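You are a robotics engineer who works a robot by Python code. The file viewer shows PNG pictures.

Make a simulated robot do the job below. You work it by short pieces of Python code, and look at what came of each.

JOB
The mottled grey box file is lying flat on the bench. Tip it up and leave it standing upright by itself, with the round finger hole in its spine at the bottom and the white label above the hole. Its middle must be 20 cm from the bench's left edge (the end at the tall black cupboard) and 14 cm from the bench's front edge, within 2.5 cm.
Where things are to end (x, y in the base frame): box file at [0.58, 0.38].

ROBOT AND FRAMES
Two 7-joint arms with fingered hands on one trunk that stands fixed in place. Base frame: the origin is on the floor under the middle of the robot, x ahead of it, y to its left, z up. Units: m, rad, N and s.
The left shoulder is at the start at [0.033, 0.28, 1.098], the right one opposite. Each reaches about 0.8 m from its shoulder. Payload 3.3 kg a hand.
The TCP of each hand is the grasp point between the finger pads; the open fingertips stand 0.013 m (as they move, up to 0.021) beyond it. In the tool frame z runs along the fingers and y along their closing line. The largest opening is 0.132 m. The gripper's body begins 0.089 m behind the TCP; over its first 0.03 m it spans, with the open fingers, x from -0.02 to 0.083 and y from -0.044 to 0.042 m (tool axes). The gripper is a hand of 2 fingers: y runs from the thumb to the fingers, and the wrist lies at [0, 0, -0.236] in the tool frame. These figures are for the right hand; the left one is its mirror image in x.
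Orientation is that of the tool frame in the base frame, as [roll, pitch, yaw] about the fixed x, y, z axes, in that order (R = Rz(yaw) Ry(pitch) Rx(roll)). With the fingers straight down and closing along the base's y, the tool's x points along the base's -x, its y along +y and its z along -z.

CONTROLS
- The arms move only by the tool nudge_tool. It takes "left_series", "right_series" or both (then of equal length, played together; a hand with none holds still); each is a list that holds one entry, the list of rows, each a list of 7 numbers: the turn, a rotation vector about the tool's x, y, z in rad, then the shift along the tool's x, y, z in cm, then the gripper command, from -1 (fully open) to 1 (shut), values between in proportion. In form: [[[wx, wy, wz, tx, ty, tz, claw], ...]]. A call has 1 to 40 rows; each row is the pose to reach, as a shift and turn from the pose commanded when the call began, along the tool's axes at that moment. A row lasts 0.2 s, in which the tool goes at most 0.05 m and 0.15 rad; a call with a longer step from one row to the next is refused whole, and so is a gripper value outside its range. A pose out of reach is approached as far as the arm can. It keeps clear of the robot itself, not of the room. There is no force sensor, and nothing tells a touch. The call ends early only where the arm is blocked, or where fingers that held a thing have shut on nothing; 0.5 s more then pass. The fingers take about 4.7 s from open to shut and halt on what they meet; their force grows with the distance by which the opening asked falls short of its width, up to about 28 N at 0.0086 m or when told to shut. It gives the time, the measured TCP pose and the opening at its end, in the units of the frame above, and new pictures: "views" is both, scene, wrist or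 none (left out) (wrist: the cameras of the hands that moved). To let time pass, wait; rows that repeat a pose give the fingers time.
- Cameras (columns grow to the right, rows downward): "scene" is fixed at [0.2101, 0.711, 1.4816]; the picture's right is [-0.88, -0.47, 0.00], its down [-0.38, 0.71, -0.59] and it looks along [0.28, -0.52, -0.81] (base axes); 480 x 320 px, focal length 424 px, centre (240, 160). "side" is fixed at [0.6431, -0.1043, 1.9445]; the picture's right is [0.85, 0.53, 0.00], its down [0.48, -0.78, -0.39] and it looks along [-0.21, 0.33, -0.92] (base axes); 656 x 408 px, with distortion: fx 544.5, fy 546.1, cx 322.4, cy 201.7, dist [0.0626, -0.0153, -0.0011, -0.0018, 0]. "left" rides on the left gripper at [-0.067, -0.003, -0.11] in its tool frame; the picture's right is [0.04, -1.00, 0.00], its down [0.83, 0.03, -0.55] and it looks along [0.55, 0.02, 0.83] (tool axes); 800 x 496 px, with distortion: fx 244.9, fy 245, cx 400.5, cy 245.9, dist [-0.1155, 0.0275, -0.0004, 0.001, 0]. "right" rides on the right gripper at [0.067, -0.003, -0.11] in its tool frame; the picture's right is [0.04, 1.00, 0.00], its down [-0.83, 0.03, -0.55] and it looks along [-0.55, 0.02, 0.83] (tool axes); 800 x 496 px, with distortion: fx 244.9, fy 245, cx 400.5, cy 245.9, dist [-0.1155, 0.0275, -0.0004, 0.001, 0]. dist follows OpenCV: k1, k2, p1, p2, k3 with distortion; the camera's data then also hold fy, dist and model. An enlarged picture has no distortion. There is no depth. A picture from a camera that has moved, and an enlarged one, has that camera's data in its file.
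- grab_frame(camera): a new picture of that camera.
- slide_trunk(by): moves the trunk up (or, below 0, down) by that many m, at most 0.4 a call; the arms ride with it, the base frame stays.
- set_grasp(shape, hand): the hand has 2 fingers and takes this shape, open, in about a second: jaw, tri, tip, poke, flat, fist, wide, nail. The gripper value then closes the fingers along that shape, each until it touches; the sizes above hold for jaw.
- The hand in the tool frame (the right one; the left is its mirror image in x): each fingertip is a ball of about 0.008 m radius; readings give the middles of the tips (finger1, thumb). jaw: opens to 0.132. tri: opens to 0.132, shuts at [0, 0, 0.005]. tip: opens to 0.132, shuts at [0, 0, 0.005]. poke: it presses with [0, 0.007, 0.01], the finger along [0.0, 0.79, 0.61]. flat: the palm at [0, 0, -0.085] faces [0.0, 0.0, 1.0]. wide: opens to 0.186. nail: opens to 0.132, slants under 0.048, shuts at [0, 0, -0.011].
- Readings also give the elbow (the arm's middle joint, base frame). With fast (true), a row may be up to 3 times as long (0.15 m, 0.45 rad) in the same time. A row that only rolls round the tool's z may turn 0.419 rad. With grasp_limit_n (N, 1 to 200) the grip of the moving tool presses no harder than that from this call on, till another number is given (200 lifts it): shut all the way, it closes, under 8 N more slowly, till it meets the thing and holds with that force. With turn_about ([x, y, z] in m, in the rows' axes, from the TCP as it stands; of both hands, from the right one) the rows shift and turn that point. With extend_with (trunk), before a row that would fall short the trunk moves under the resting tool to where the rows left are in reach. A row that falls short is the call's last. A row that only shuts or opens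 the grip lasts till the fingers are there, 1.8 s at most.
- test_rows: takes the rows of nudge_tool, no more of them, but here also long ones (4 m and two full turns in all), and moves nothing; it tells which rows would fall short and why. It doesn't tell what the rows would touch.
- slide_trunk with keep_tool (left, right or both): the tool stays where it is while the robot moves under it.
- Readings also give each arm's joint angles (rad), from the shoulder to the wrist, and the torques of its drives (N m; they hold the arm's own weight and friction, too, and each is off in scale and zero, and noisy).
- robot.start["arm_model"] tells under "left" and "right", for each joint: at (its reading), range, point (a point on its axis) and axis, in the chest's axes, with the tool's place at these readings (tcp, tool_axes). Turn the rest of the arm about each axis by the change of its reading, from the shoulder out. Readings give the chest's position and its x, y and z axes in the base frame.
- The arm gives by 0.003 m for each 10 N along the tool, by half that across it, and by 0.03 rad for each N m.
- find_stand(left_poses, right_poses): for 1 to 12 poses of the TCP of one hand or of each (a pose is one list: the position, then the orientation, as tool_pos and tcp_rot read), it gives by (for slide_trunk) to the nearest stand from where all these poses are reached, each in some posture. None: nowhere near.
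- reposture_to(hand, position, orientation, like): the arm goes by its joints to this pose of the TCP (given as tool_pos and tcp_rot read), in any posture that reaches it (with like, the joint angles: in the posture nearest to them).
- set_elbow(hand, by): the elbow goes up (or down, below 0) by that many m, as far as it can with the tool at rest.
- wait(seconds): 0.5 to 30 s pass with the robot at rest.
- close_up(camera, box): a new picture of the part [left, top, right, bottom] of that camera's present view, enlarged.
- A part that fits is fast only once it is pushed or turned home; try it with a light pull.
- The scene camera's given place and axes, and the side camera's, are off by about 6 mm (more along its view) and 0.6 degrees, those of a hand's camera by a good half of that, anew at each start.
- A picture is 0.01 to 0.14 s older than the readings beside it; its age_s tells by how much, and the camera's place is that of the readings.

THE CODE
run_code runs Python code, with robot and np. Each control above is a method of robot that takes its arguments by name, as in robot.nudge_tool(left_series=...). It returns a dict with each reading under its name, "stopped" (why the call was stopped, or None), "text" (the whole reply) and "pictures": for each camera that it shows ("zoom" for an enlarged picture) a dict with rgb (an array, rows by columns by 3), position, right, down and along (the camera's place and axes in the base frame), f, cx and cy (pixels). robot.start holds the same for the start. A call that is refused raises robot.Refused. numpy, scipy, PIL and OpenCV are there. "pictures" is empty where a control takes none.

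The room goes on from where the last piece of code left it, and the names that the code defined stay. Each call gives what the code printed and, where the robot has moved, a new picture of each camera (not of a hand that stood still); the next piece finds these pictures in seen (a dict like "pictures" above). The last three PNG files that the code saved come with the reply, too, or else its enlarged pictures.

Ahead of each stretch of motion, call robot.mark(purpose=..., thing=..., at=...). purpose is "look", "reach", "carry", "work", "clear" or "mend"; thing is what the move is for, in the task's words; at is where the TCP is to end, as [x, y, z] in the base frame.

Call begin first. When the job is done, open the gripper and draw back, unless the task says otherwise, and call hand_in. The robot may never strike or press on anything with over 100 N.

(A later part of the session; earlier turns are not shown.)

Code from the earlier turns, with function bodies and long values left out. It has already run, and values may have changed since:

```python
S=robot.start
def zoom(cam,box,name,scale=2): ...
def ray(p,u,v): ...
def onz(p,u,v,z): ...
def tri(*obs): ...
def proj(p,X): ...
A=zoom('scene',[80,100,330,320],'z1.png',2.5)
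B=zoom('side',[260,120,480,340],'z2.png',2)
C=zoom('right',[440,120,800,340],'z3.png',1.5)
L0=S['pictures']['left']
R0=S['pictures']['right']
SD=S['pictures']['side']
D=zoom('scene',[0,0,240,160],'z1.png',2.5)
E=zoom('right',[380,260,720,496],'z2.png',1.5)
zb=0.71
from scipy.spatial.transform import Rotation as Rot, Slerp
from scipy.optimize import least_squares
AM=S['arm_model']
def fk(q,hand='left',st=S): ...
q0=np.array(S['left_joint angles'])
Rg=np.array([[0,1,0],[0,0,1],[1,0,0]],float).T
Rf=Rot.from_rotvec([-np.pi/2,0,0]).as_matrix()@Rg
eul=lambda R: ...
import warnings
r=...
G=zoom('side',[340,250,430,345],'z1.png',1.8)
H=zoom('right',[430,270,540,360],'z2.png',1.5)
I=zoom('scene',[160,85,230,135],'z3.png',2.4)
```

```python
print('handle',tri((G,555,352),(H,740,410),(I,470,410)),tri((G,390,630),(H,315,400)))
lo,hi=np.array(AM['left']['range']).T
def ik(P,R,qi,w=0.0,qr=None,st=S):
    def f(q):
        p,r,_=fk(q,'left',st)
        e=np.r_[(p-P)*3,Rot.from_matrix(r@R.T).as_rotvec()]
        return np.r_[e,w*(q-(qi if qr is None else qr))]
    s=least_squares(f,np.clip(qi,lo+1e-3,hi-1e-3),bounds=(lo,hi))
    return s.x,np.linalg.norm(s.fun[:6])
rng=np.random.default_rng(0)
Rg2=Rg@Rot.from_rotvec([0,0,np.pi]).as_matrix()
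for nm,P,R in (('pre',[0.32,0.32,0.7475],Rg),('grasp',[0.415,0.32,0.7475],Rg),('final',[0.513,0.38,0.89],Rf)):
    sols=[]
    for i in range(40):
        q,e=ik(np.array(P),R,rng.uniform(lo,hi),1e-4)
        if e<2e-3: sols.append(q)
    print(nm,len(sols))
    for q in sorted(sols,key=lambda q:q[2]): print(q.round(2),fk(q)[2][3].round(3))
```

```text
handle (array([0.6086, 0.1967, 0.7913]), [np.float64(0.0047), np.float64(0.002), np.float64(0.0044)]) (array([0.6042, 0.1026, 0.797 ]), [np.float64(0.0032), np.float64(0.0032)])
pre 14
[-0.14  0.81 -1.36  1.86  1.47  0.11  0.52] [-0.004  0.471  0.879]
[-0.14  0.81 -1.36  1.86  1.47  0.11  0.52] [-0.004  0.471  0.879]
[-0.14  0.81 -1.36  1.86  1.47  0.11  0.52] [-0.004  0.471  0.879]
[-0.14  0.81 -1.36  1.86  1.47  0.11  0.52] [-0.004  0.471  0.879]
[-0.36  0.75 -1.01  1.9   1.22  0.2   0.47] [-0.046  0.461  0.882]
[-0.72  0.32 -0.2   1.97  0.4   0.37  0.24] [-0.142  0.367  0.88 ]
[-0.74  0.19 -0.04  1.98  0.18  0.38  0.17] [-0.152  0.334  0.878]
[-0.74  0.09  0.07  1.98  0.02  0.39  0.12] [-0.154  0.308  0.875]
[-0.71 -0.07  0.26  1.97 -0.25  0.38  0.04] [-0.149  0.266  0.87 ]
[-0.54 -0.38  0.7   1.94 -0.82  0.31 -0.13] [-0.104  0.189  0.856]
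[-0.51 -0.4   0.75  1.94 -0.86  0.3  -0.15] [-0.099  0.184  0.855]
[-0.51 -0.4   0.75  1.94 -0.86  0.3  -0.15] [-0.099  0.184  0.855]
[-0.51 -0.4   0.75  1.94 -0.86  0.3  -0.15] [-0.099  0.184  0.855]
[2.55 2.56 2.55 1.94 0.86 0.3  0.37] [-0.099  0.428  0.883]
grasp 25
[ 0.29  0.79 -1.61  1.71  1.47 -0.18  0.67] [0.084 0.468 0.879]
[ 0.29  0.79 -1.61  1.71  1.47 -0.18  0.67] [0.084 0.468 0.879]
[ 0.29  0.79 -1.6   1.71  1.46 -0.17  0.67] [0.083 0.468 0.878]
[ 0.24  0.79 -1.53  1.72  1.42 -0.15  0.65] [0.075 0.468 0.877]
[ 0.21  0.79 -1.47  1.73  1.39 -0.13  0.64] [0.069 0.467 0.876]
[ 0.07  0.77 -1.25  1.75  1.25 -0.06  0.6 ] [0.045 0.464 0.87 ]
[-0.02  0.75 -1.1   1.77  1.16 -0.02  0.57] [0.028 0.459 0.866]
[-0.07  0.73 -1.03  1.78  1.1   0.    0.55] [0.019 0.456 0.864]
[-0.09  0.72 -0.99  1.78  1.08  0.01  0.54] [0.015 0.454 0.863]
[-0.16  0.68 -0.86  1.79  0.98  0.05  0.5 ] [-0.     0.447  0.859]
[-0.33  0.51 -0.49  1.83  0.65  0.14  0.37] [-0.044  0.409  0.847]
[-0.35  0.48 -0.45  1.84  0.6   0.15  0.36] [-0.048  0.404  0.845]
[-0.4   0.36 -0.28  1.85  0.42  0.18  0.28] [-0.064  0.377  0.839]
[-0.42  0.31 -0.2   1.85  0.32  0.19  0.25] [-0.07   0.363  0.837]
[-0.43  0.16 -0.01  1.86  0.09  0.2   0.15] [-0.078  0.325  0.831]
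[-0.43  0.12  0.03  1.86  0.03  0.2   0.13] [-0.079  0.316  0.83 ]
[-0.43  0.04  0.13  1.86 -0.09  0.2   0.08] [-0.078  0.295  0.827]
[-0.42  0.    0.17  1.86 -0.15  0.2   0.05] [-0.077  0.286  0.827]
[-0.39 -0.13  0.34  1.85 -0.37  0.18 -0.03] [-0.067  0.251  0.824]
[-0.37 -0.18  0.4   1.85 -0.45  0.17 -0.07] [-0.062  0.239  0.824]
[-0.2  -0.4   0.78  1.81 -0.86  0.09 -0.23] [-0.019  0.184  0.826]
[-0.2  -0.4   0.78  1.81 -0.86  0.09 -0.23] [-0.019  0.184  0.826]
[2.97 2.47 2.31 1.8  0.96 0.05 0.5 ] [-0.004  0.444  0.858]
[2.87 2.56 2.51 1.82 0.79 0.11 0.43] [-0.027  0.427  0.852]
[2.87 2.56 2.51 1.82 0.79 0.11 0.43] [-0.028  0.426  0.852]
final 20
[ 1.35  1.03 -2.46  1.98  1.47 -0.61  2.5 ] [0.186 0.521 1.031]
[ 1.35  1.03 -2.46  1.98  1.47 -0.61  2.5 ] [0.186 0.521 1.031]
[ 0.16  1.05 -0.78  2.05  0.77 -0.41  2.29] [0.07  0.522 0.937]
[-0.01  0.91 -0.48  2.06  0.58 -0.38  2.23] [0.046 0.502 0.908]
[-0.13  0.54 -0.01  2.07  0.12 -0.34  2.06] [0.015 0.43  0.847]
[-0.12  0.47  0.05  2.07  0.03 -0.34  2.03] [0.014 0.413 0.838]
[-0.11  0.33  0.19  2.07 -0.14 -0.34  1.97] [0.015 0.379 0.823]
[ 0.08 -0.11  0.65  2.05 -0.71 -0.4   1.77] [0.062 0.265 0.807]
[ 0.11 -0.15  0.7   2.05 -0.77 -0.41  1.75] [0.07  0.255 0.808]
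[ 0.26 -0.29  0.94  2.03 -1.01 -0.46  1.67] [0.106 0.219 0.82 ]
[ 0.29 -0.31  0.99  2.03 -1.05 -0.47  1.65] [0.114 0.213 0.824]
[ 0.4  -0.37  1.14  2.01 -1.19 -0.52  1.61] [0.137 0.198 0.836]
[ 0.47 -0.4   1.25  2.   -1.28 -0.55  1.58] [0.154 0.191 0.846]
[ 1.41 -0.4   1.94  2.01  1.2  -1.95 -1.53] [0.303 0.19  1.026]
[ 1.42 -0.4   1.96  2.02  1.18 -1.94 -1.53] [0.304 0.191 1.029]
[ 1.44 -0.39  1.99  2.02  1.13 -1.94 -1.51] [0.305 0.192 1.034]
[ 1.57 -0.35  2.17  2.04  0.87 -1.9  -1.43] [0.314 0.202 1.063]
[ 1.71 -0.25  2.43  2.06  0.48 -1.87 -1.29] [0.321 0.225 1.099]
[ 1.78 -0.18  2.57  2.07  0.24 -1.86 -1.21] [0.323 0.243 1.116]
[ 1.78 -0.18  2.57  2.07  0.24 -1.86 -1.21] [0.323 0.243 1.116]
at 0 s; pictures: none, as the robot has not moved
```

```python
qp,e=ik(np.array([0.31,0.32,0.7475]),Rg,np.array([-0.6,0.5,-0.5,1.94,0.7,0.33,0.35]),1e-3)
print(qp,e)
for s in np.linspace(0,1,11):
    P,R,pts=fk(q0+(qp-q0)*s);print(round(s,1),P,R[:,2],'elbow',pts[3])
def pose(st,h='left'):
    return np.array(st[h+'_tool_pos']),Rot.from_euler('xyz',st[h+'_tcp_rot']).as_matrix()
def mkrows(P0,R0,poses):
    rows=[]
    for P,R,g in poses:
        rows.append([*map(float,Rot.from_matrix(R0.T@R).as_rotvec()),*map(float,R0.T@(np.array(P)-P0)*100),float(g)])
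    return rows
def steps(P0,R0,poses):
    d=[];a=[]
    for P,R,g in poses:
        d.append(np.linalg.norm(P-P0));a.append(Rot.from_matrix(R0.T@R).magnitude());P0,R0=P,R
    return max(d),max(a)
Ps,Rs=pose(S)
def bez(pts,s):
    pts=[np.array(p,float) for p in pts]
    while len(pts)>1: pts=[a+(b-a)*s for a,b in zip(pts,pts[1:])]
    return pts[0]
sl=Slerp([0,1],Rot.from_matrix([Rs,Rg]))
N=24
path=[(bez([Ps,[0.33,0.42,0.95],[0.28,0.34,0.78],[0.31,0.32,0.7475]],s),sl(s).as_matrix(),-1) for s in np.arange(1,N+1)/N]
print(steps(Ps,Rs,path))
r=robot.test_rows(left_series=[mkrows(Ps,Rs,path)]);print(r['text']);print({k:v for k,v in r.items() if k not in('pictures','text')})
q=q0.copy()
for P,R,g in path:
    q,e=ik(P,R,q,2e-2);print(P,q.round(2),round(e,4),fk(q)[2][3])
```

```text
[-0.6669  0.5192 -0.4758  1.9556  0.7433  0.3503  0.3371] 1.2771727196761222e-07
0.0 [0.391  0.4056 1.0788] [ 0.0032 -0.     -1.    ] elbow [0.2057 0.289  1.3339]
0.1 [0.3361 0.4931 0.9816] [-0.2727  0.0631 -0.9601] elbow [0.2681 0.3089 1.2701]
0.2 [0.2442 0.5738 0.9337] [-0.5451  0.1615 -0.8227] elbow [0.3068 0.3268 1.1912]
0.3 [0.1502 0.64   0.9498] [-0.7754  0.2822 -0.5649] elbow [0.3194 0.3426 1.1051]
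0.4 [0.0945 0.6836 1.0202] [-0.8953  0.4032 -0.1894] elbow [0.3053 0.3563 1.0201]
0.5 [0.1053 0.6976 1.1099] [-0.8309  0.498   0.2484] elbow [0.2664 0.3681 0.9436]
0.6 [0.1837 0.6779 1.1698] [-0.5464  0.5412  0.6392] elbow [0.206  0.3784 0.8824]
0.7 [0.2971 0.6244 1.1577] [-0.0824  0.5141  0.8538] elbow [0.1294 0.3876 0.8427]
0.8 [0.3892 0.5409 1.0597] [0.4379 0.4091 0.8006] elbow [0.0434 0.3961 0.829 ]
0.9 [0.4034 0.4357 0.9026] [0.8463 0.2317 0.4798] elbow [-0.043   0.4044  0.844 ]
1.0 [0.31   0.32   0.7475] [ 1. -0.  0.] elbow [-0.1201  0.4131  0.8871]
(np.float64(0.018534908589699518), 0.08734310713486661)
left hand would fall short: row 4, 8, 9, 10, 11, 12, 13, 14, 15, 16, 17, 18, 19, 20, 21, 22, 23, 24 (row 4: the arm would meet the robot's body; short by 0.017 m and 0.087 rad; another posture of the arm reaches the last pose; with extend_with the robot looks for a place from which the rows are in reach)
left fingertips at the last pose, as now bent (base frame): [[0.314, 0.32, 0.823], [0.314, 0.32, 0.674]]
{'stopped': None, 'left hand would fall short': "row 4, 8, 9, 10, 11, 12, 13, 14, 15, 16, 17, 18, 19, 20, 21, 22, 23, 24 (row 4: the arm would meet the robot's body; short by 0.017 m and 0.087 rad; another posture of the arm reaches the last pose; with extend_with the robot looks for a place from which the rows are in reach)", 'left fingertips at the last pose, as now bent (base frame)': [[0.314, 0.32, 0.823], [0.314, 0.32, 0.674]]}
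[0.3858 0.4082 1.0598] [ 2.58 -0.21  1.99  1.53  1.39  0.89 -1.29] 0.0009 [0.2128 0.2445 1.326 ]
[0.3781 0.4084 1.0435] [ 2.54 -0.34  1.88  1.73  1.32  0.76 -1.51] 0.0006 [0.2154 0.2087 1.3154]
[0.3706 0.4078 1.0268] [ 2.64 -0.4   2.03  1.93  1.03  0.69 -1.75] 0.0018 [0.1922 0.1894 1.3261]
[0.3633 0.4065 1.01  ] [ 2.79 -0.4   2.25  2.1   0.72  0.59 -1.95] 0.0011 [0.1616 0.1863 1.3434]
[0.3563 0.4044 0.993 ] [ 2.86 -0.4   2.37  2.24  0.56  0.44 -2.07] 0.0005 [0.1455 0.1842 1.3503]
[0.3495 0.4017 0.976 ] [ 2.89 -0.4   2.45  2.37  0.47  0.27 -2.15] 0.0003 [0.1378 0.1826 1.353 ]
[0.3431 0.3984 0.9589] [ 2.9  -0.4   2.5   2.49  0.42  0.08 -2.22] 0.0003 [0.1379 0.1815 1.3525]
[0.337  0.3947 0.942 ] [ 2.86 -0.38  2.57  2.51  0.37 -0.05 -2.24] 0.052 [0.1495 0.1865 1.3494]
[0.3313 0.3905 0.9252] [ 2.76 -0.4   2.57  2.51  0.38 -0.17 -2.24] 0.1146 [0.1725 0.1802 1.3349]
[0.326  0.3859 0.9087] [ 2.65 -0.4   2.57  2.51  0.39 -0.33 -2.26] 0.1715 [0.1987 0.1802 1.3175]
[0.3211 0.381  0.8924] [ 2.5  -0.4   2.57  2.51  0.39 -0.53 -2.27] 0.2199 [0.2294 0.1802 1.2908]
[0.3167 0.3759 0.8767] [ 2.29 -0.4   2.57  2.51  0.38 -0.81 -2.24] 0.2548 [0.2649 0.1802 1.2464]
[0.3128 0.3706 0.8613] [ 2.01 -0.4   2.57  2.51  0.28 -1.19 -2.12] 0.2675 [0.2973 0.1801 1.1762]
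[0.3094 0.3652 0.8466] [ 1.62 -0.3   2.57  2.51  1.09 -1.81 -2.96] 0.2289 [0.3159 0.2079 1.069 ]
[0.3065 0.3597 0.8325] [ 1.48 -0.37  2.57  2.51  1.03 -2.01 -2.87] 0.1771 [0.3037 0.1878 1.032 ]
[0.3042 0.3543 0.8191] [ 1.48 -0.37  2.57  2.51  0.94 -2.01 -2.84] 0.1324 [0.3039 0.1879 1.033 ]
[0.3025 0.349  0.8065] [ 1.47 -0.4   2.54  2.51  0.91 -2.01 -2.83] 0.1218 [0.301  0.1808 1.0311]
[0.3015 0.3439 0.7948] [ 1.49 -0.4   2.55  2.51  0.85 -2.01 -2.84] 0.15 [0.3019 0.1806 1.0354]
[0.3011 0.3389 0.7841] [ 1.49 -0.4   2.55  2.49  0.81 -2.01 -2.87] 0.1977 [0.302  0.1805 1.0359]
[0.3014 0.3343 0.7744] [ 1.46 -0.4   2.53  2.42  0.82 -2.01 -2.93] 0.2452 [0.3    0.1808 1.0274]
[0.3024 0.33   0.7658] [ 1.44 -0.35  2.57  2.33  0.75 -2.01 -2.99] 0.2874 [0.3029 0.1943 1.0209]
[0.3041 0.3262 0.7584] [ 1.41 -0.32  2.57  2.24  0.67 -2.01 -3.  ] 0.3244 [0.3028 0.2038 1.0112]
[0.3067 0.3228 0.7523] [ 1.37 -0.28  2.57  2.14  0.58 -2.01 -3.  ] 0.3567 [0.3019 0.2142 1.0004]
[0.31   0.32   0.7475] [ 1.32 -0.24  2.57  2.03  0.5  -2.01 -3.  ] 0.3837 [0.2996 0.2253 0.9881]
at 0 s; pictures: scene, side
```

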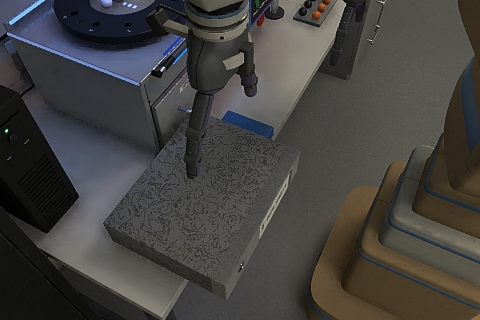

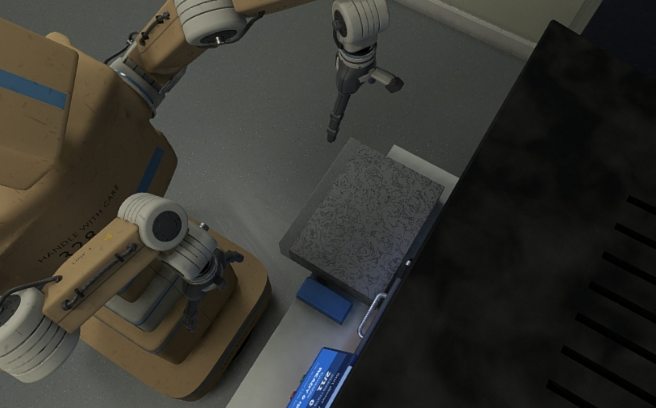

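```python
from scipy.optimize import minimize
import time
# fast fk
m=AM['left'];_p=np.array(m['point']);_a=np.array(m['axis']);_a/=np.linalg.norm(_a,axis=1)[:,None];_at=np.array(m['at'])
_K=np.array([[[0,-a[2],a[1]],[a[2],0,-a[0]],[-a[1],a[0],0]] for a in _a])
def fkb(Q,st=S):
    Q=np.atleast_2d(Q);n=len(Q);R=np.tile(np.eye(3),(n,1,1));t=np.zeros((n,3));pts=[]
    for i in range(7):
        pts.append(R@_p[i]+t)
        d=(Q[:,i]-_at[i])[:,None,None]
        Ri=np.eye(3)+np.sin(d)*_K[i]+(1-np.cos(d))*(_K[i]@_K[i])
        t=t+np.einsum('nij,nj->ni',R,_p[i]-Ri@_p[i]);R=R@Ri
    Cc=np.array(st['chest axes']).T;c=np.array(st['chest position'])
    return (R@np.array(m['tcp'])+t)@Cc.T+c,Cc@R@np.array(m['tool_axes']).T,np.stack(pts,1)@Cc.T+c
ss=np.linspace(0,1,21)[:,None]
def plen(Q):
    P,R,pts=fkb(Q)
    tr=np.einsum('nij,nij->n',R[1:],R[:-1])
    return np.linalg.norm(np.diff(P,axis=0),axis=1).sum(),np.linalg.norm(R[1:]-R[:-1],axis=(1,2)).sum()/np.sqrt(2),P,R,pts
Ppre=np.array([0.30,0.32,0.7475])
def cost(q):
    l,a,P,R,pts=plen(q0+(q-q0)*ss)
    rest=np.linalg.norm(P[-1]-Ppre);ra=Rot.from_matrix(R[-1].T@Rg).magnitude()
    return l+rest+0.12*(a+ra)+0.05*np.linalg.norm(q-qp)+200*max(0,0.93-P[:,2].min())**2+200*max(0,pts[-1,3,2]-1.08)**2+20*max(0,q[2]-0.0)**2
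best=[]
for i in range(8):
    qi=np.clip(np.array([0.5,0.9,-0.6,1.8,0.7,0.3,0])+rng.normal(0,0.5,7),lo+.1,hi-.1)
    s=minimize(cost,qi,bounds=list(zip(lo+0.15,hi-0.15)),method='L-BFGS-B');best.append((s.fun,s.x))
best.sort(key=lambda x:x[0])
for f,q in best: print(round(f,3),q.round(2))
q=best[0][1];l,a,P,R,pts=plen(q0+(q-q0)*ss);print(l,a)
for i in range(0,21,2):print(P[i],R[i][:,2],R[i][:,1],pts[i,3])
```

```text
1.378 [ 0.42 -0.25  0.01  1.68  1.32  0.28 -0.53]
1.378 [ 0.42 -0.25  0.01  1.68  1.32  0.28 -0.53]
1.378 [ 0.42 -0.25  0.01  1.68  1.32  0.28 -0.53]
1.378 [ 0.42 -0.25  0.01  1.68  1.32  0.28 -0.53]
1.378 [ 0.42 -0.25  0.01  1.68  1.32  0.28 -0.53]
1.378 [ 0.42 -0.25  0.01  1.68  1.32  0.28 -0.53]
1.378 [ 0.42 -0.25  0.01  1.68  1.32  0.28 -0.53]
1.378 [ 0.42 -0.25  0.01  1.68  1.32  0.28 -0.53]
0.5239882378929575 2.6141518836116737
[0.391  0.4056 1.0788] [ 0.0032 -0.     -1.    ] [ 0.0012  1.     -0.    ] [0.2057 0.289  1.3339]
[0.3684 0.4573 1.0221] [-0.1532  0.0854 -0.9845] [-0.222   0.9678  0.1185] [0.2498 0.2859 1.2946]
[0.3357 0.5065 0.9844] [-0.3018  0.1938 -0.9335] [-0.3757  0.8757  0.3033] [0.2848 0.2816 1.2476]
[0.3021 0.5506 0.9672] [-0.4339  0.3223 -0.8414] [-0.4449  0.7354  0.5112] [0.3096 0.276  1.1947]
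[0.2763 0.587  0.9682] [-0.535   0.4644 -0.7058] [-0.4364  0.5634  0.7015] [0.3233 0.269  1.1379]
[0.2655 0.6127 0.9812] [-0.5866  0.6105 -0.5322] [-0.3735  0.3791  0.8466] [0.3251 0.2609 1.0792]
[0.2733 0.625  0.9976] [-0.5713  0.7488 -0.3361] [-0.2857  0.2025  0.9367] [0.3147 0.2516 1.021 ]
[0.2991 0.6216 1.0074] [-0.4786  0.8664 -0.1429] [-0.1984  0.0518  0.9788] [0.2921 0.2415 0.9656]
[0.3373 0.6007 1.002 ] [-0.3103  0.9505  0.0169] [-0.125  -0.0584  0.9905] [0.2578 0.2305 0.9158]
[0.3786 0.5617 0.9758] [-0.0829  0.9901  0.1133] [-0.0644 -0.1187  0.9909] [0.213  0.2191 0.8742]
[0.4117 0.5048 0.9283] [0.1733 0.9769 0.1251] [-0.0037 -0.1263  0.992 ] [0.1595 0.2075 0.8433]
at 0 s; pictures: none, as the robot has not moved
```

```python
lo2=lo+0.2;lo2[1]=0.45
best=[]
for i in range(6):
    qi=np.clip(np.array([0.5,0.9,-0.6,1.8,0.7,0.3,0])+rng.normal(0,0.5,7),lo2,hi-.2)
    s=minimize(cost,qi,bounds=list(zip(lo2,hi-0.2)),method='L-BFGS-B');best.append((s.fun,s.x))
best.sort(key=lambda x:x[0])
for f,q in best: print(round(f,3),q.round(2))
q=best[0][1];l,a,P,R,pts=plen(q0+(q-q0)*ss);print(l,a)
for i in range(0,21,2):print(P[i],R[i][:,2],R[i][:,1],pts[i,3])
# free multi-knot path
n=16
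def res(x):
    Q=np.vstack([q0,x.reshape(-1,7)]);P,R,pts=fkb(Q)
    return np.r_[np.diff(P,axis=0).ravel(),0.1*(R[1:]-R[:-1]).ravel(),0.06*np.diff(Q,axis=0).ravel(),10*(P[-1]-Ppre),3*(R[-1]-Rg).ravel(),2*np.maximum(0,0.29-pts[:,3,1]),0.5*np.diff(P,2,axis=0).ravel()]
x0=(q0+(qp-q0)*np.linspace(0,1,n+1)[1:,None])
s=least_squares(res,np.clip(x0,lo+.06,hi-.06).ravel(),bounds=(np.tile(lo+.05,n),np.tile(hi-.05,n)))
Q=np.vstack([q0,s.x.reshape(-1,7)]);l,a,P,R,pts=plen(Q);print(l,a)
for i in range(n+1):print(Q[i].round(2),P[i],R[i][:,2].round(2),R[i][:,1].round(2),pts[i,3].round(2))
Qopt=Q
r=robot.test_rows(left_series=[mkrows(Ps,Rs,[(P[i],Rot.from_matrix(R[i]).as_matrix(),-1) for i in range(1,n+1)])]);print(r['text'])
```

```text
1.574 [ 1.39  0.45  0.01  0.61  1.27 -1.27 -0.57]
1.574 [ 1.39  0.45  0.01  0.61  1.27 -1.27 -0.57]
1.574 [ 1.39  0.45  0.01  0.61  1.27 -1.27 -0.57]
1.574 [ 1.39  0.45  0.01  0.61  1.27 -1.27 -0.57]
1.574 [ 1.39  0.45  0.01  0.61  1.27 -1.27 -0.57]
1.574 [ 1.39  0.45  0.01  0.61  1.27 -1.27 -0.57]
0.5392918882980535 2.024983444838555
[0.391  0.4056 1.0788] [ 0.0032 -0.     -1.    ] [ 0.0012  1.     -0.    ] [0.2057 0.289  1.3339]
[0.4208 0.4674 1.0643] [ 0.1267  0.0517 -0.9906] [-0.2127  0.9768  0.0238] [0.229  0.3064 1.3136]
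[0.4404 0.5365 1.0589] [ 0.2257  0.1722 -0.9589] [-0.3746  0.9239  0.0778] [0.2491 0.3225 1.2908]
[0.452  0.6033 1.064 ] [ 0.2931  0.3247 -0.8993] [-0.4773  0.8647  0.1566] [0.2658 0.3372 1.2661]
[0.461  0.659  1.0775] [ 0.3374  0.4711 -0.8151] [-0.5196  0.8151  0.256 ] [0.2793 0.3504 1.2398]
[0.4734 0.6974 1.0927] [ 0.3731  0.5819 -0.7226] [-0.5018  0.7817  0.3704] [0.2898 0.3623 1.2122]
[0.492  0.7164 1.1001] [ 0.4082  0.6424 -0.6486] [-0.4231  0.7627  0.4891] [0.2974 0.3729 1.1836]
[0.5145 0.7184 1.09  ] [ 0.4361  0.653  -0.6192] [-0.2853  0.7529  0.5931] [0.3018 0.3824 1.1539]
[0.5332 0.7084 1.0564] [ 0.435   0.6256 -0.6476] [-0.0985  0.748   0.6564] [0.3031 0.391  1.1234]
[0.5378 0.6926 1.0003] [ 0.3771  0.5767 -0.7248] [0.1135 0.7478 0.6541] [0.3009 0.399  1.0922]
[0.5193 0.6764 0.9295] [ 0.2422  0.5202 -0.819 ] [0.3133 0.757  0.5735] [0.2948 0.4067 1.0607]
0.6591669581012507 2.18662493501213
[ 2.63 -0.05  2.16  1.32  1.46  1.07 -1.01] [0.391  0.4056 1.0788] [ 0. -0. -1.] [ 0.  1. -0.] [0.21 0.29 1.33]
[ 2.5  -0.05  2.04  1.31  1.42  0.9  -1.16] [0.4139 0.4333 1.0447] [ 0.04  0.02 -1.  ] [0.02 1.   0.03] [0.23 0.29 1.31]
[ 2.35 -0.06  1.9   1.3   1.42  0.7  -1.26] [0.4356 0.4603 1.0104] [ 0.09  0.06 -0.99] [0.05 1.   0.07] [0.26 0.29 1.28]
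[ 2.19 -0.06  1.76  1.29  1.42  0.47 -1.34] [0.4564 0.4865 0.976 ] [ 0.15  0.11 -0.98] [0.08 0.99 0.12] [0.28 0.29 1.25]
[ 2.02 -0.06  1.62  1.29  1.42  0.23 -1.39] [0.476  0.5118 0.9417] [ 0.21  0.17 -0.96] [0.1  0.98 0.19] [0.3  0.29 1.21]
[ 1.83 -0.06  1.47  1.29  1.42 -0.04 -1.41] [0.4942 0.5355 0.9078] [ 0.29  0.23 -0.93] [0.13 0.95 0.27] [0.32 0.29 1.16]
[ 1.61 -0.06  1.28  1.3   1.42 -0.35 -1.37] [0.5094 0.5557 0.8754] [ 0.37  0.29 -0.88] [0.15 0.92 0.36] [0.33 0.29 1.1 ]
[ 1.3  -0.07  0.98  1.37  1.42 -0.72 -1.25] [0.5174 0.5666 0.8469] [ 0.46  0.35 -0.82] [0.18 0.86 0.47] [0.31 0.28 1.02]
[ 0.89 -0.03  0.55  1.59  1.42 -1.07 -0.98] [0.5081 0.5555 0.8285] [ 0.53  0.43 -0.73] [0.2  0.78 0.6 ] [0.26 0.29 0.92]
[ 0.58  0.01  0.28  1.81  1.35 -1.13 -0.73] [0.4879 0.5295 0.8167] [ 0.58  0.49 -0.65] [0.21 0.68 0.7 ] [0.2  0.29 0.86]
[ 0.31  0.03  0.08  2.    1.23 -1.04 -0.5 ] [0.4643 0.4989 0.8065] [ 0.63  0.54 -0.56] [0.22 0.57 0.79] [0.13 0.29 0.82]
[ 0.06  0.09 -0.09  2.13  1.11 -0.89 -0.27] [0.4392 0.4677 0.7965] [ 0.69  0.55 -0.47] [0.22 0.46 0.86] [0.06 0.3  0.81]
[-0.17  0.18 -0.23  2.2   1.   -0.68 -0.07] [0.4132 0.4369 0.7865] [ 0.77  0.52 -0.37] [0.2  0.35 0.92] [-0.01  0.33  0.81]
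[-0.37  0.28 -0.34  2.2   0.92 -0.43  0.09] [0.3862 0.4068 0.7764] [ 0.86  0.44 -0.26] [0.17 0.24 0.96] [-0.06  0.35  0.83]
[-0.52  0.39 -0.42  2.16  0.87 -0.16  0.21] [0.3584 0.3774 0.7665] [ 0.93  0.32 -0.17] [0.13 0.15 0.98] [-0.1   0.38  0.85]
[-0.62  0.47 -0.47  2.07  0.83  0.11  0.3 ] [0.3297 0.3486 0.7569] [ 0.98  0.17 -0.08] [0.07 0.06 1.  ] [-0.11  0.4   0.88]
[-0.68  0.54 -0.52  1.96  0.8   0.37  0.35] [0.3003 0.3203 0.7476] [ 1.  0. -0.] [0. 0. 1.] [-0.12  0.42  0.89]
left hand would fall short: row 10, 11, 12, 13, 14, 15, 16 (row 10: the arm would meet the robot's body; short by 0.018 m and 0.07 rad; another posture of the arm reaches the last pose; with extend_with the robot looks for a place from which the rows are in reach)
left fingertips at the last pose, as now bent (base frame): [[0.305, 0.32, 0.823], [0.305, 0.32, 0.674]]
at 0 s; pictures: scene, side
```

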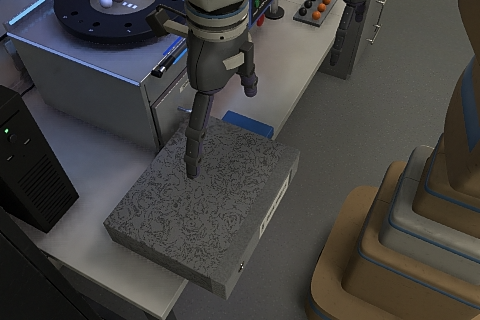

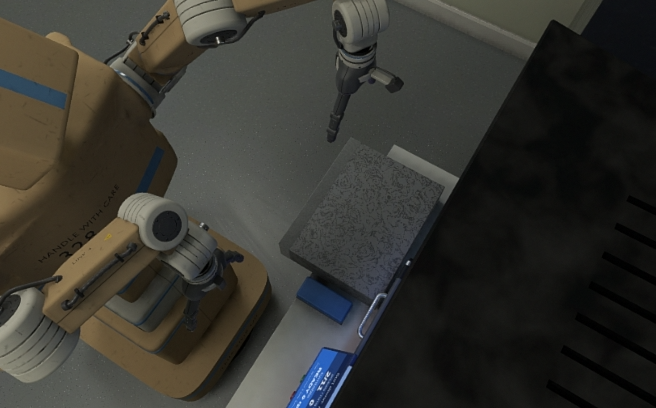

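```python
Pr,Rr=pose(S,'right')
def intool(p,u,v,P,R,x):
    o,d=ray(p,u,v);o=R.T@(o-P);d=R.T@d
    return o+d*(x-o[0])/d[0]
for uv in ((550,288),(539,246),(247,279),(256,233),(510,400),(280,400)):
    print(uv,intool(R0,*uv,Pr,Rr,0.011))
print('inner edge')
for uv in ((510,232),(516,262),(519,295),(505,325),(487,378),(286,222),(281,255),(279,285),(298,325),(318,372)):
    print(uv,intool(R0,*uv,Pr,Rr,0.0))
J=zoom('right',[200,190,600,430],'z1.png',1.5)
K=zoom('left',[660,170,800,260],'z2.png',1.2)
M=zoom('scene',[150,0,300,190],'z3.png',2.2)
```

```text
(550, 288) [ 0.011   0.0533 -0.0489]
(539, 246) [ 0.011   0.0625 -0.0212]
(247, 279) [ 0.011  -0.0536 -0.0492]
(256, 233) [ 0.011  -0.0657 -0.0186]
(510, 400) [ 0.011   0.0247 -0.0864]
(280, 400) [ 0.011  -0.0265 -0.0876]
inner edge
(510, 232) [0.     0.0638 0.0101]
(516, 262) [ 0.      0.0557 -0.019 ]
(519, 295) [ 0.      0.0482 -0.0413]
(505, 325) [ 0.      0.037  -0.0563]
(487, 378) [ 0.      0.0252 -0.0754]
(286, 222) [ 0.     -0.0663  0.0124]
(281, 255) [ 0.     -0.0559 -0.0197]
(279, 285) [ 0.     -0.0485 -0.0399]
(298, 325) [ 0.     -0.0342 -0.0587]
(318, 372) [ 0.     -0.0232 -0.0747]
at 0 s; pictures: z1.png, z2.png, z3.png
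```

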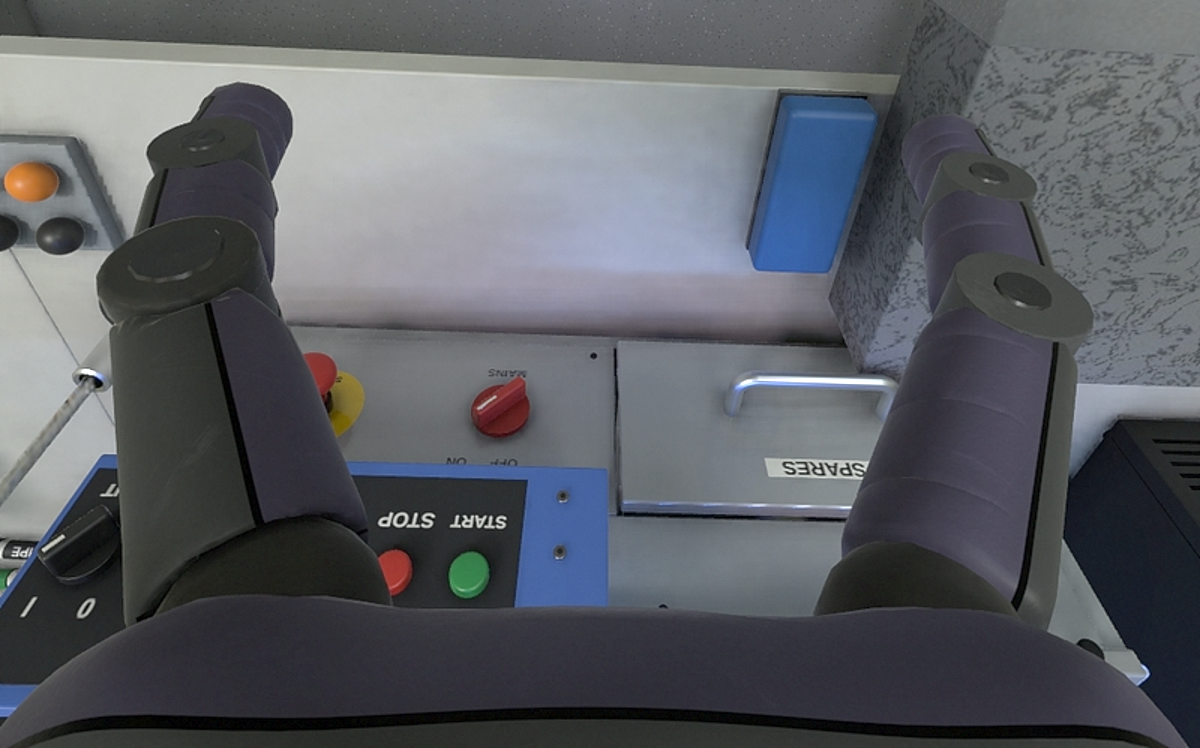

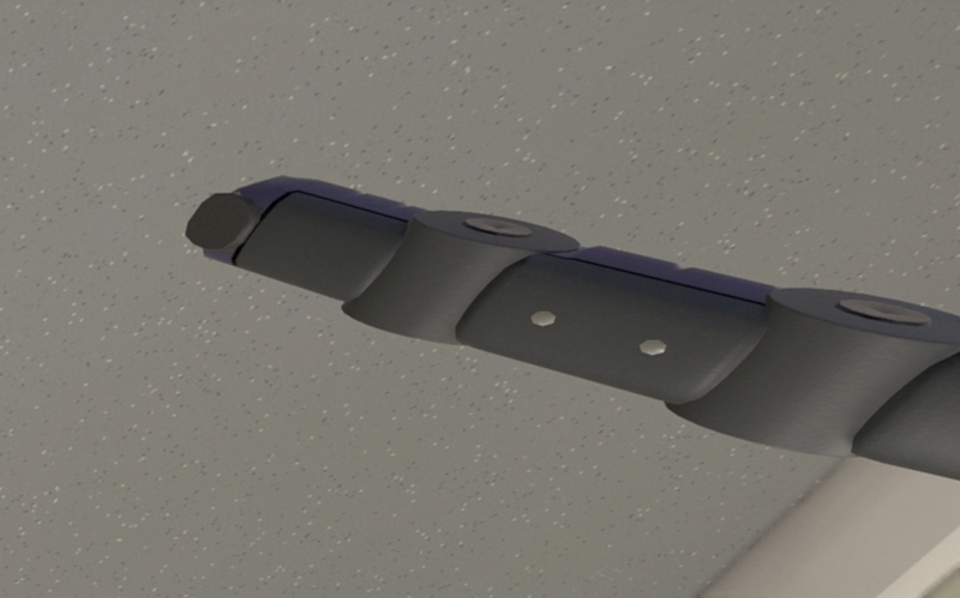

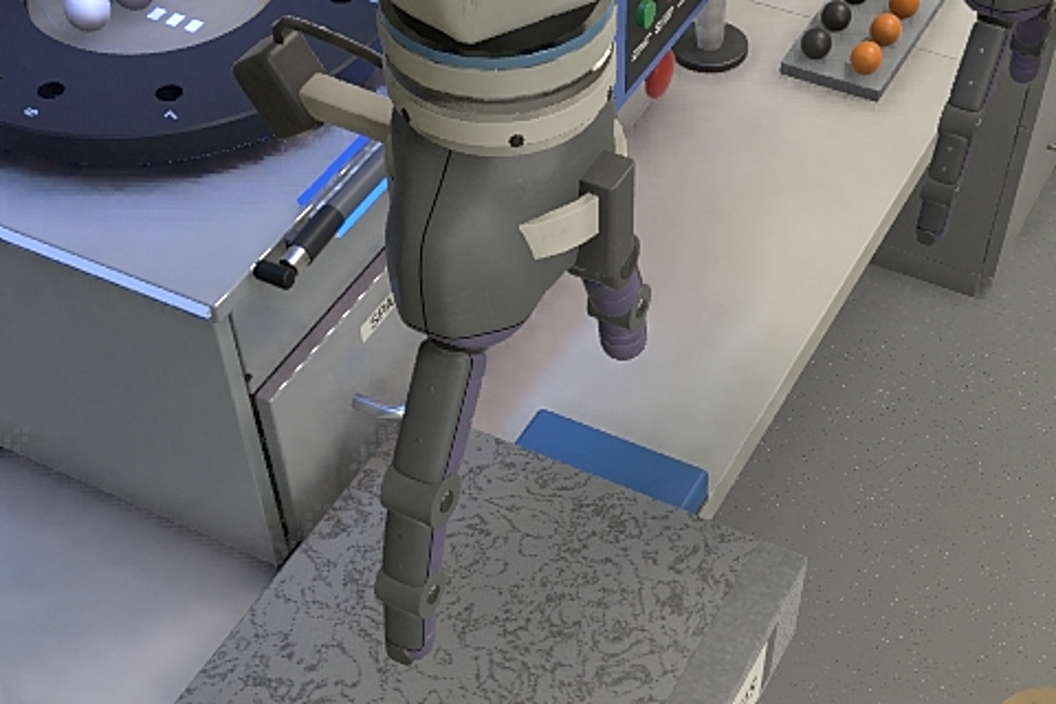

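```python
HP=np.array([[0,.082,.005],[0,-.082,.005],[0,.065,-.05],[0,-.065,-.05],[-.083,0,-.11],[0,0,-.1],[0,.045,-.12],[0,-.045,-.12],[0,0,-.18],[0,0,-.236]])
HR=np.array([.01,.01,.01,.01,.02,.03,.02,.02,.045,.05])
def sdbox(X,a,b):
    c=(np.array(a)+b)/2;h=(np.array(b)-a)/2;d=np.abs(X-c)-h
    return np.linalg.norm(np.maximum(d,0),axis=-1)+np.minimum(d.max(-1),0)
BOX=[([.354,.178,.71],[.609,.501,.786]),([.438,-1,0],[1.1,.582,.71]),([.6,-1,.7],[1.1,.29,1.6]),([.68,.45,0],[1.3,1.6,2])]
def clear(P,R):
    X=P[:,None]+np.einsum('nij,kj->nki',R,HP)
    return np.min([sdbox(X,a,b) for a,b in BOX],0)-HR
Ppre=np.array([0.305,0.31,0.7485])
def optpath(ey,wq,n=14):
    eyv=0.29+(ey-0.29)*np.minimum(1,np.arange(n+1)/(n*0.4));eyv[-3:]=np.minimum(eyv[-3:],0.42)
    mg=np.full(n+1,0.045);mg[-2:]=0.03
    def res(x):
        Q=np.vstack([q0,x.reshape(-1,7)]);P,R,pts=fkb(Q)
        return np.r_[np.diff(P,axis=0).ravel(),0.1*(R[1:]-R[:-1]).ravel(),wq*np.diff(Q,axis=0).ravel(),10*(P[-1]-Ppre),3*(R[-1]-Rg).ravel(),2*np.maximum(0,eyv-pts[:,3,1]),1.0*np.diff(P,2,axis=0).ravel(),5*np.maximum(0,mg[:,None]-clear(P,R)).ravel()]
    x0=(q0+(qp-q0)*np.linspace(0,1,n+1)[1:,None])
    s=least_squares(res,np.clip(x0,lo+.06,hi-.06).ravel(),bounds=(np.tile(lo+.05,n),np.tile(hi-.05,n)),max_nfev=120)
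    return np.vstack([q0,s.x.reshape(-1,7)])
cands={}
for ey,wq in ((0.34,0.08),(0.40,0.08),(0.46,0.08),(0.40,0.2),(0.46,0.2)):
    t=time.time();Q=optpath(ey,wq);l,a,P,R,pts=plen(Q);cands[ey,wq]=Q
    r=robot.test_rows(left_series=[mkrows(Ps,Rs,[(P[i],Rot.from_matrix(R[i]).as_matrix(),-1) for i in range(1,len(Q))])])
    print(ey,wq,round(l,2),round(a,2),r['text'].split('\n')[0],round(time.time()-t,1))
    for i in range(0,len(Q),2):print('  ',Q[i].round(2),P[i].round(2),R[i][:,2].round(2),R[i][:,1].round(2),pts[i,3].round(2))
```

```text
0.34 0.08 0.79 2.62 left hand would fall short: row 9, 10, 11, 12, 13, 14 (row 9: the arm would meet the robot's body; short by 0.048 m and 0.175 rad; another posture of the arm reaches the last pose; with extend_with the robot looks for a place from which the rows are in reach) 4.5
   [ 2.63 -0.05  2.16  1.32  1.46  1.07 -1.01] [0.39 0.41 1.08] [ 0. -0. -1.] [ 0.  1. -0.] [0.21 0.29 1.33]
   [ 2.34  0.    1.8   1.18  1.42  0.54 -1.18] [0.47 0.5  1.04] [ 0.26  0.12 -0.96] [-0.05  0.99  0.11] [0.26 0.31 1.28]
   [ 1.96  0.06  1.36  1.1   1.42 -0.17 -1.14] [0.54 0.58 1.01] [ 0.5   0.27 -0.82] [-0.09  0.96  0.26] [0.31 0.32 1.2 ]
   [ 1.32  0.12  0.62  1.34  1.42 -1.08 -0.8 ] [0.56 0.61 0.98] [ 0.68  0.41 -0.61] [-0.11  0.88  0.47] [0.31 0.33 1.03]
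   [ 0.71  0.2   0.08  1.94  1.39 -1.16 -0.36] [0.52 0.55 0.98] [ 0.73  0.58 -0.36] [-0.2   0.68  0.7 ] [0.23 0.34 0.89]
   [ 0.21  0.31 -0.28  2.34  1.27 -0.75 -0.01] [0.46 0.47 0.97] [ 0.81  0.58 -0.05] [-0.29  0.48  0.83] [0.1  0.36 0.82]
   [-0.26  0.5  -0.58  2.45  1.15 -0.14  0.27] [0.39 0.39 0.94] [0.9  0.39 0.18] [-0.33  0.36  0.87] [-0.03  0.4   0.84]
   [-0.54  0.65 -0.78  1.95  1.04  0.29  0.38] [0.31 0.31 0.75] [1. 0. 0.] [-0.  0.  1.] [-0.09  0.44  0.88]
0.4 0.08 0.82 4.72 every row is in reach 4.2
   [ 2.63 -0.05  2.16  1.32  1.46  1.07 -1.01] [0.39 0.41 1.08] [ 0. -0. -1.] [ 0.  1. -0.] [0.21 0.29 1.33]
   [ 2.28  0.08  2.08  0.72  1.42  1.44 -0.71] [0.42 0.54 1.08] [-0.25  0.55 -0.79] [-0.1   0.8   0.59] [0.27 0.33 1.26]
   [ 1.79  0.2   1.6   0.21  1.42  1.59 -0.35] [0.43 0.64 1.09] [-0.39  0.92 -0.08] [0.02 0.1  1.  ] [0.31 0.37 1.14]
   [1.25 0.31 0.74 0.22 1.32 1.41 0.07] [0.42 0.68 1.09] [-0.15  0.68  0.72] [ 0.14 -0.71  0.69] [0.29 0.39 1.02]
   [0.47 0.41 0.08 1.2  1.18 0.69 0.04] [0.4  0.63 1.08] [0.12 0.49 0.86] [-0.15 -0.85  0.5 ] [0.16 0.4  0.86]
   [-0.06  0.48 -0.1   1.81  1.12  0.49  0.03] [0.37 0.54 1.04] [0.44 0.42 0.79] [-0.41 -0.69  0.59] [0.03 0.41 0.84]
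   [-0.43  0.52 -0.31  2.05  1.05  0.55  0.1 ] [0.34 0.43 0.96] [0.74 0.25 0.63] [-0.49 -0.44  0.75] [-0.06  0.42  0.86]
   [-0.65  0.54 -0.55  1.97  0.81  0.34  0.32] [0.31 0.31 0.75] [1. 0. 0.] [-0. -0.  1.] [-0.12  0.42  0.89]
0.46 0.08 1.13 5.12 every row is in reach 4.6
   [ 2.63 -0.05  2.16  1.32  1.46  1.07 -1.01] [0.39 0.41 1.08] [ 0. -0. -1.] [ 0.  1. -0.] [0.21 0.29 1.33]
   [ 2.36  0.14  1.73  1.15  1.42  1.15 -0.9 ] [0.3  0.58 1.05] [-0.32  0.25 -0.91] [-0.41  0.83  0.37] [0.25 0.35 1.28]
   [ 1.9   0.34  1.2   0.92  1.42  0.93 -0.68] [0.22 0.72 1.06] [-0.67  0.5  -0.55] [-0.42  0.36  0.83] [0.29 0.4  1.18]
   [ 1.18  0.5   0.62  0.97  1.41  0.5  -0.33] [0.18 0.79 1.1 ] [-0.73  0.67  0.16] [-0.05 -0.28  0.96] [0.27 0.43 1.01]
   [ 0.4   0.59  0.26  1.38  1.42  0.29 -0.05] [0.23 0.74 1.11] [-0.3   0.67  0.69] [ 0.02 -0.71  0.7 ] [0.14 0.45 0.88]
   [-0.12  0.62  0.09  1.74  1.26  0.39  0.13] [0.31 0.63 1.07] [0.29 0.49 0.82] [-0.26 -0.79  0.56] [0.02 0.45 0.86]
   [-0.42  0.51 -0.11  1.95  1.    0.55  0.18] [0.35 0.48 0.97] [0.69 0.28 0.67] [-0.47 -0.52  0.71] [-0.06  0.42  0.86]
   [-0.66  0.53 -0.53  1.97  0.78  0.35  0.32] [0.31 0.31 0.75] [ 1. -0. -0.] [0. 0. 1.] [-0.12  0.41  0.89]
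0.4 0.2 0.95 4.69 left hand would fall short: row 11 (row 11: the arm would meet the robot's body; short by 0.067 m and 0.349 rad; another posture of the arm reaches the last pose; with extend_with the robot looks for a place from which the rows are in reach) 3.2
   [ 2.63 -0.05  2.16  1.32  1.46  1.07 -1.01] [0.39 0.41 1.08] [ 0. -0. -1.] [ 0.  1. -0.] [0.21 0.29 1.33]
   [ 2.28  0.06  1.68  1.07  1.42  1.   -0.89] [0.36 0.58 1.06] [-0.22  0.37 -0.9 ] [-0.35  0.83  0.43] [0.27 0.33 1.27]
   [ 1.78  0.19  1.12  0.85  1.42  0.77 -0.67] [0.31 0.71 1.05] [-0.53  0.7  -0.49] [-0.28  0.39  0.87] [0.31 0.36 1.15]
   [ 1.15  0.31  0.57  0.89  1.4   0.53 -0.38] [0.29 0.75 1.06] [-0.55  0.81  0.19] [ 0.06 -0.19  0.98] [0.29 0.38 0.99]
   [ 0.53  0.38  0.19  1.26  1.39  0.41 -0.15] [0.31 0.7  1.06] [-0.2   0.75  0.63] [ 0.08 -0.63  0.77] [0.18 0.39 0.87]
   [ 0.05  0.43 -0.07  1.66  1.34  0.43  0.02] [0.33 0.6  1.02] [0.24 0.61 0.75] [-0.21 -0.72  0.65] [0.06 0.4  0.83]
   [-0.33  0.49 -0.34  1.95  1.22  0.52  0.16] [0.34 0.46 0.95] [0.67 0.38 0.64] [-0.46 -0.48  0.75] [-0.04  0.41  0.85]
   [-0.61  0.59 -0.65  1.96  0.91  0.32  0.35] [0.31 0.31 0.75] [1. 0. 0.] [-0. -0.  1.] [-0.1   0.43  0.89]
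0.46 0.2 0.92 5.59 every row is in reach 1.6
   [ 2.63 -0.05  2.16  1.32  1.46  1.07 -1.01] [0.39 0.41 1.08] [ 0. -0. -1.] [ 0.  1. -0.] [0.21 0.29 1.33]
   [ 2.18  0.13  1.8   0.8   1.42  1.31 -0.8 ] [0.36 0.6  1.06] [-0.42  0.54 -0.73] [-0.16  0.75  0.64] [0.28 0.34 1.24]
   [ 1.56  0.33  1.27  0.39  1.32  1.41 -0.52] [0.33 0.72 1.07] [-0.61  0.77  0.17] [0.27 0.   0.96] [0.3  0.4  1.09]
   [ 0.9   0.53  0.72  0.43  1.15  1.39 -0.22] [0.32 0.74 1.07] [-0.1   0.46  0.88] [ 0.56 -0.71  0.43] [0.23 0.44 0.95]
   [ 0.32  0.61  0.37  0.85  1.1   1.19 -0.01] [0.34 0.68 1.05] [0.34 0.14 0.93] [ 0.24 -0.97  0.06] [0.12 0.45 0.88]
   [-0.11  0.65  0.1   1.32  1.1   0.96  0.11] [0.36 0.58 1.01] [0.55 0.   0.84] [-0.23 -0.96  0.15] [0.02 0.46 0.87]
   [-0.41  0.63 -0.19  1.76  1.04  0.77  0.18] [0.35 0.45 0.94] [0.73 0.01 0.68] [-0.51 -0.65  0.56] [-0.05  0.45  0.87]
   [-0.65  0.54 -0.56  1.97  0.82  0.34  0.32] [0.31 0.31 0.75] [ 1. -0.  0.] [-0. -0.  1.] [-0.12  0.42  0.89]
at 0 s; pictures: scene, side
```

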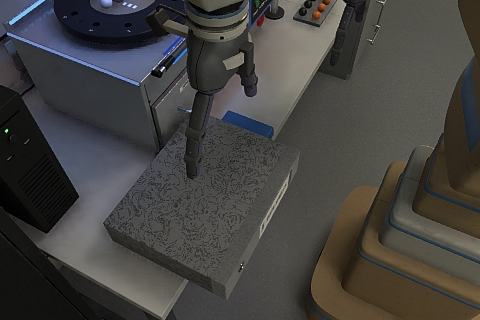

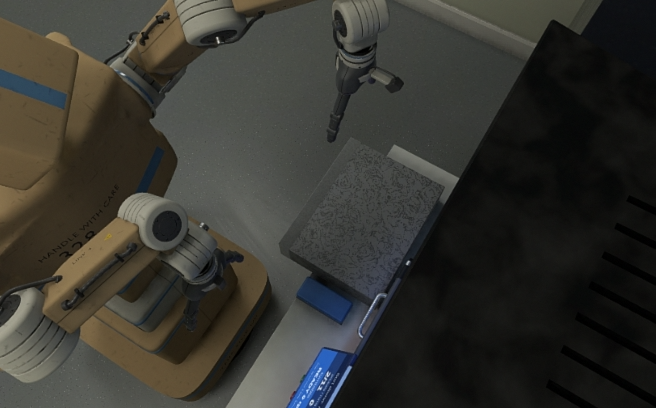

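```python
rg=Rot.from_matrix(Rg@Rs.T).as_rotvec()
def bern(s): 
    s=np.asarray(s)[:,None];return np.hstack([(1-s)**3,3*s*(1-s)**2,3*s*s*(1-s),s**3])
def cpath(x,N=None):
    s=np.linspace(0,1,121);Bm=bern(s)
    CP=np.array([Ps,x[0:3],x[3:6],Ppre]);CR=np.array([np.zeros(3),x[6:9],x[9:12],rg])
    P=Bm@CP;Rr=Rot.from_rotvec(Bm@CR);R=Rr.as_matrix()@Rs
    dl=np.linalg.norm(np.diff(P,axis=0),axis=1);da=(Rr[1:]*Rr[:-1].inv()).magnitude()
    cl=clear(P,R).min()
    u=np.r_[0,np.cumsum(((dl/0.04)**4+(da/0.135)**4)**.25)]
    if N is None: N=int(np.ceil(u[-1]))
    s2=np.interp(np.linspace(0,u[-1],N+1)[1:],u,s);Bm=bern(s2)
    return dl.sum(),da.sum(),cl,[(p,r,-1) for p,r in zip(Bm@CP,Rot.from_rotvec(Bm@CR).as_matrix()@Rs)]
def ok(path):
    if len(path)>40: return False
    return robot.test_rows(left_series=[mkrows(Ps,Rs,path)])['text'].startswith('every')
def fit(Q):
    P,R,_=fkb(Q);s=np.linspace(0,1,len(Q));Bm=bern(s)
    rv=Rot.from_matrix(R@Rs.T).as_rotvec()
    a=np.linalg.lstsq(Bm[:,1:3],P-np.outer(Bm[:,0],Ps)-np.outer(Bm[:,3],Ppre),rcond=None)[0]
    b=np.linalg.lstsq(Bm[:,1:3],rv-np.outer(Bm[:,3],rg),rcond=None)[0]
    return np.r_[a.ravel(),b.ravel()]
seeds=[]
for k,Q in cands.items():
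    x=fit(Q);l,a,cl,path=cpath(x);t=time.time();o=ok(path);print(k,round(l,2),round(a,2),round(cl,3),len(path),o,round(time.time()-t,2),x.round(2));seeds.append(x)
```

```text
(0.34, 0.08) 0.72 2.54 -0.029 25 False 0.56 [ 0.67  0.76  0.86  0.53  0.52  1.2   0.   -0.56 -0.19  1.43 -1.3   0.48]
(0.4, 0.08) 0.79 4.62 -0.009 37 True 0.21 [ 0.48  0.86  1.02  0.39  0.62  1.3   1.78  1.33  0.71  4.16 -1.12 -0.25]
(0.46, 0.08) 1.06 5.1 0.001 42 False 0.0 [-0.02  0.99  0.94  0.41  0.79  1.41  0.25  1.51  2.04  4.71 -0.53 -0.28]
(0.4, 0.2) 0.9 4.6 -0.001 38 True 0.37 [ 0.21  0.98  0.95  0.39  0.71  1.3   0.61  1.13  1.31  4.31 -0.21  0.06]
(0.46, 0.2) 0.9 5.52 -0.011 43 False 0.0 [ 0.23  1.03  0.99  0.43  0.64  1.26  1.62  2.15  1.2   5.15 -0.62 -1.44]
at 0 s; pictures: scene, side
```

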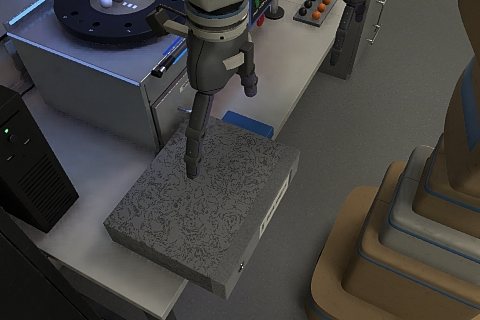

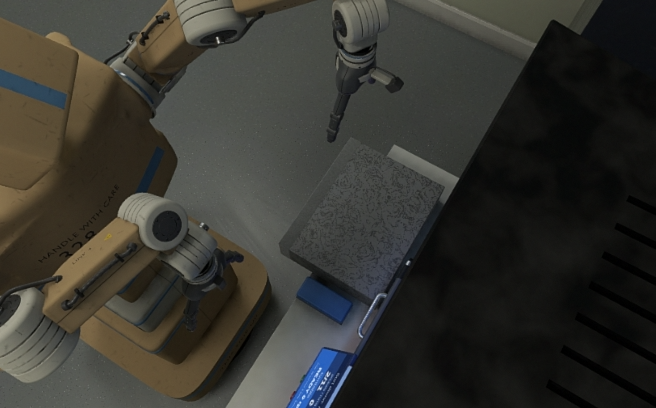

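```python
def sc(x):
    l,a,cl,path=cpath(x);return l+0.2*a+30*max(0,0.024-cl),l,a,cl,path
def grad(x):
    f0=sc(x)[0];return np.array([(sc(x+1e-3*e)[0]-f0)/1e-3 for e in np.eye(12)])
W=np.r_[[0.05]*6,[0.25]*6]
x=seeds[1].copy();f=sc(x)[0];t=time.time();hist=[(f,x.copy())];g=grad(x)*W;nt=0
while time.time()-t<50:
    d=-g/np.linalg.norm(g)*rng.uniform(0.2,1.2)+rng.normal(0,0.35,12)*rng.uniform(0.2,1.2)
    xn=x+d*W;fn,l,a,cl,path=sc(xn)
    if fn<f:
        nt+=1
        if ok(path):
            x,f=xn,fn;hist.append((f,x.copy()));g=grad(x)*W
print(nt,len(hist))
for f_,x_ in hist[::4]+hist[-1:]:
    r=sc(x_);print(np.round(r[:4],3),len(r[4]),x_.round(2))
```

```text
58 15
[ 2.696  0.785  4.618 -0.009] 37 [ 0.48  0.86  1.02  0.39  0.62  1.3   1.78  1.33  0.71  4.16 -1.12 -0.25]
[1.849 0.745 4.395 0.016] 35 [ 0.5   0.79  0.98  0.26  0.59  1.33  1.75  1.18  0.64  3.91 -1.03 -0.26]
[1.588 0.709 4.394 0.025] 35 [ 0.48  0.76  0.97  0.22  0.59  1.29  1.84  1.17  0.88  3.76 -0.96 -0.21]
[1.557 0.697 4.298 0.03 ] 34 [ 0.49  0.73  0.98  0.2   0.55  1.31  1.38  1.13  0.88  3.86 -0.81 -0.26]
[1.477 0.623 4.267 0.032] 33 [ 0.52  0.67  1.    0.2   0.51  1.25  1.49  1.21  0.83  3.74 -0.71 -0.29]
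at 0 s; pictures: scene, side
```

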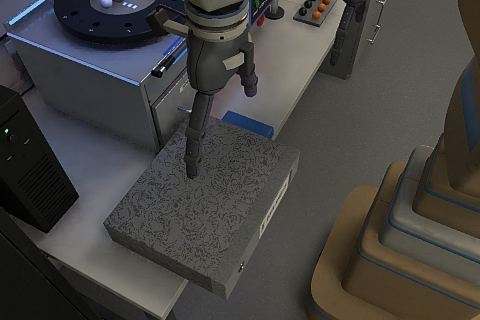

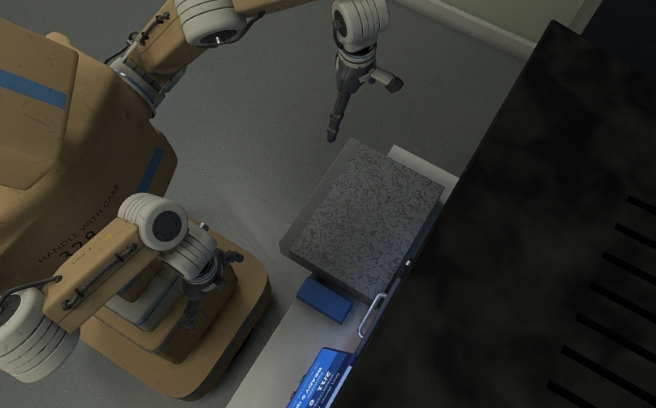

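```python
t=time.time();found=[];nt=0
while time.time()-t<50:
    xn=np.r_[rng.uniform([0.35,0.55,0.75],[0.7,1.05,1.2]),rng.uniform([0.15,0.4,0.7],[0.45,0.9,1.2]),rg/3+rng.normal(0,0.55,3),2*rg/3+rng.normal(0,0.55,3)]
    fn,l,a,cl,path=sc(xn)
    if fn<1.6 and a<3.0:
        nt+=1
        if ok(path): found.append((fn,xn))
found.sort(key=lambda z:z[0]);print(nt,len(found))
for f_,x_ in found[:10]:
    r=sc(x_);print(np.round(r[:4],3),len(r[4]),x_.round(2))
```

```text
120 0
at 0 s; pictures: scene, side
```

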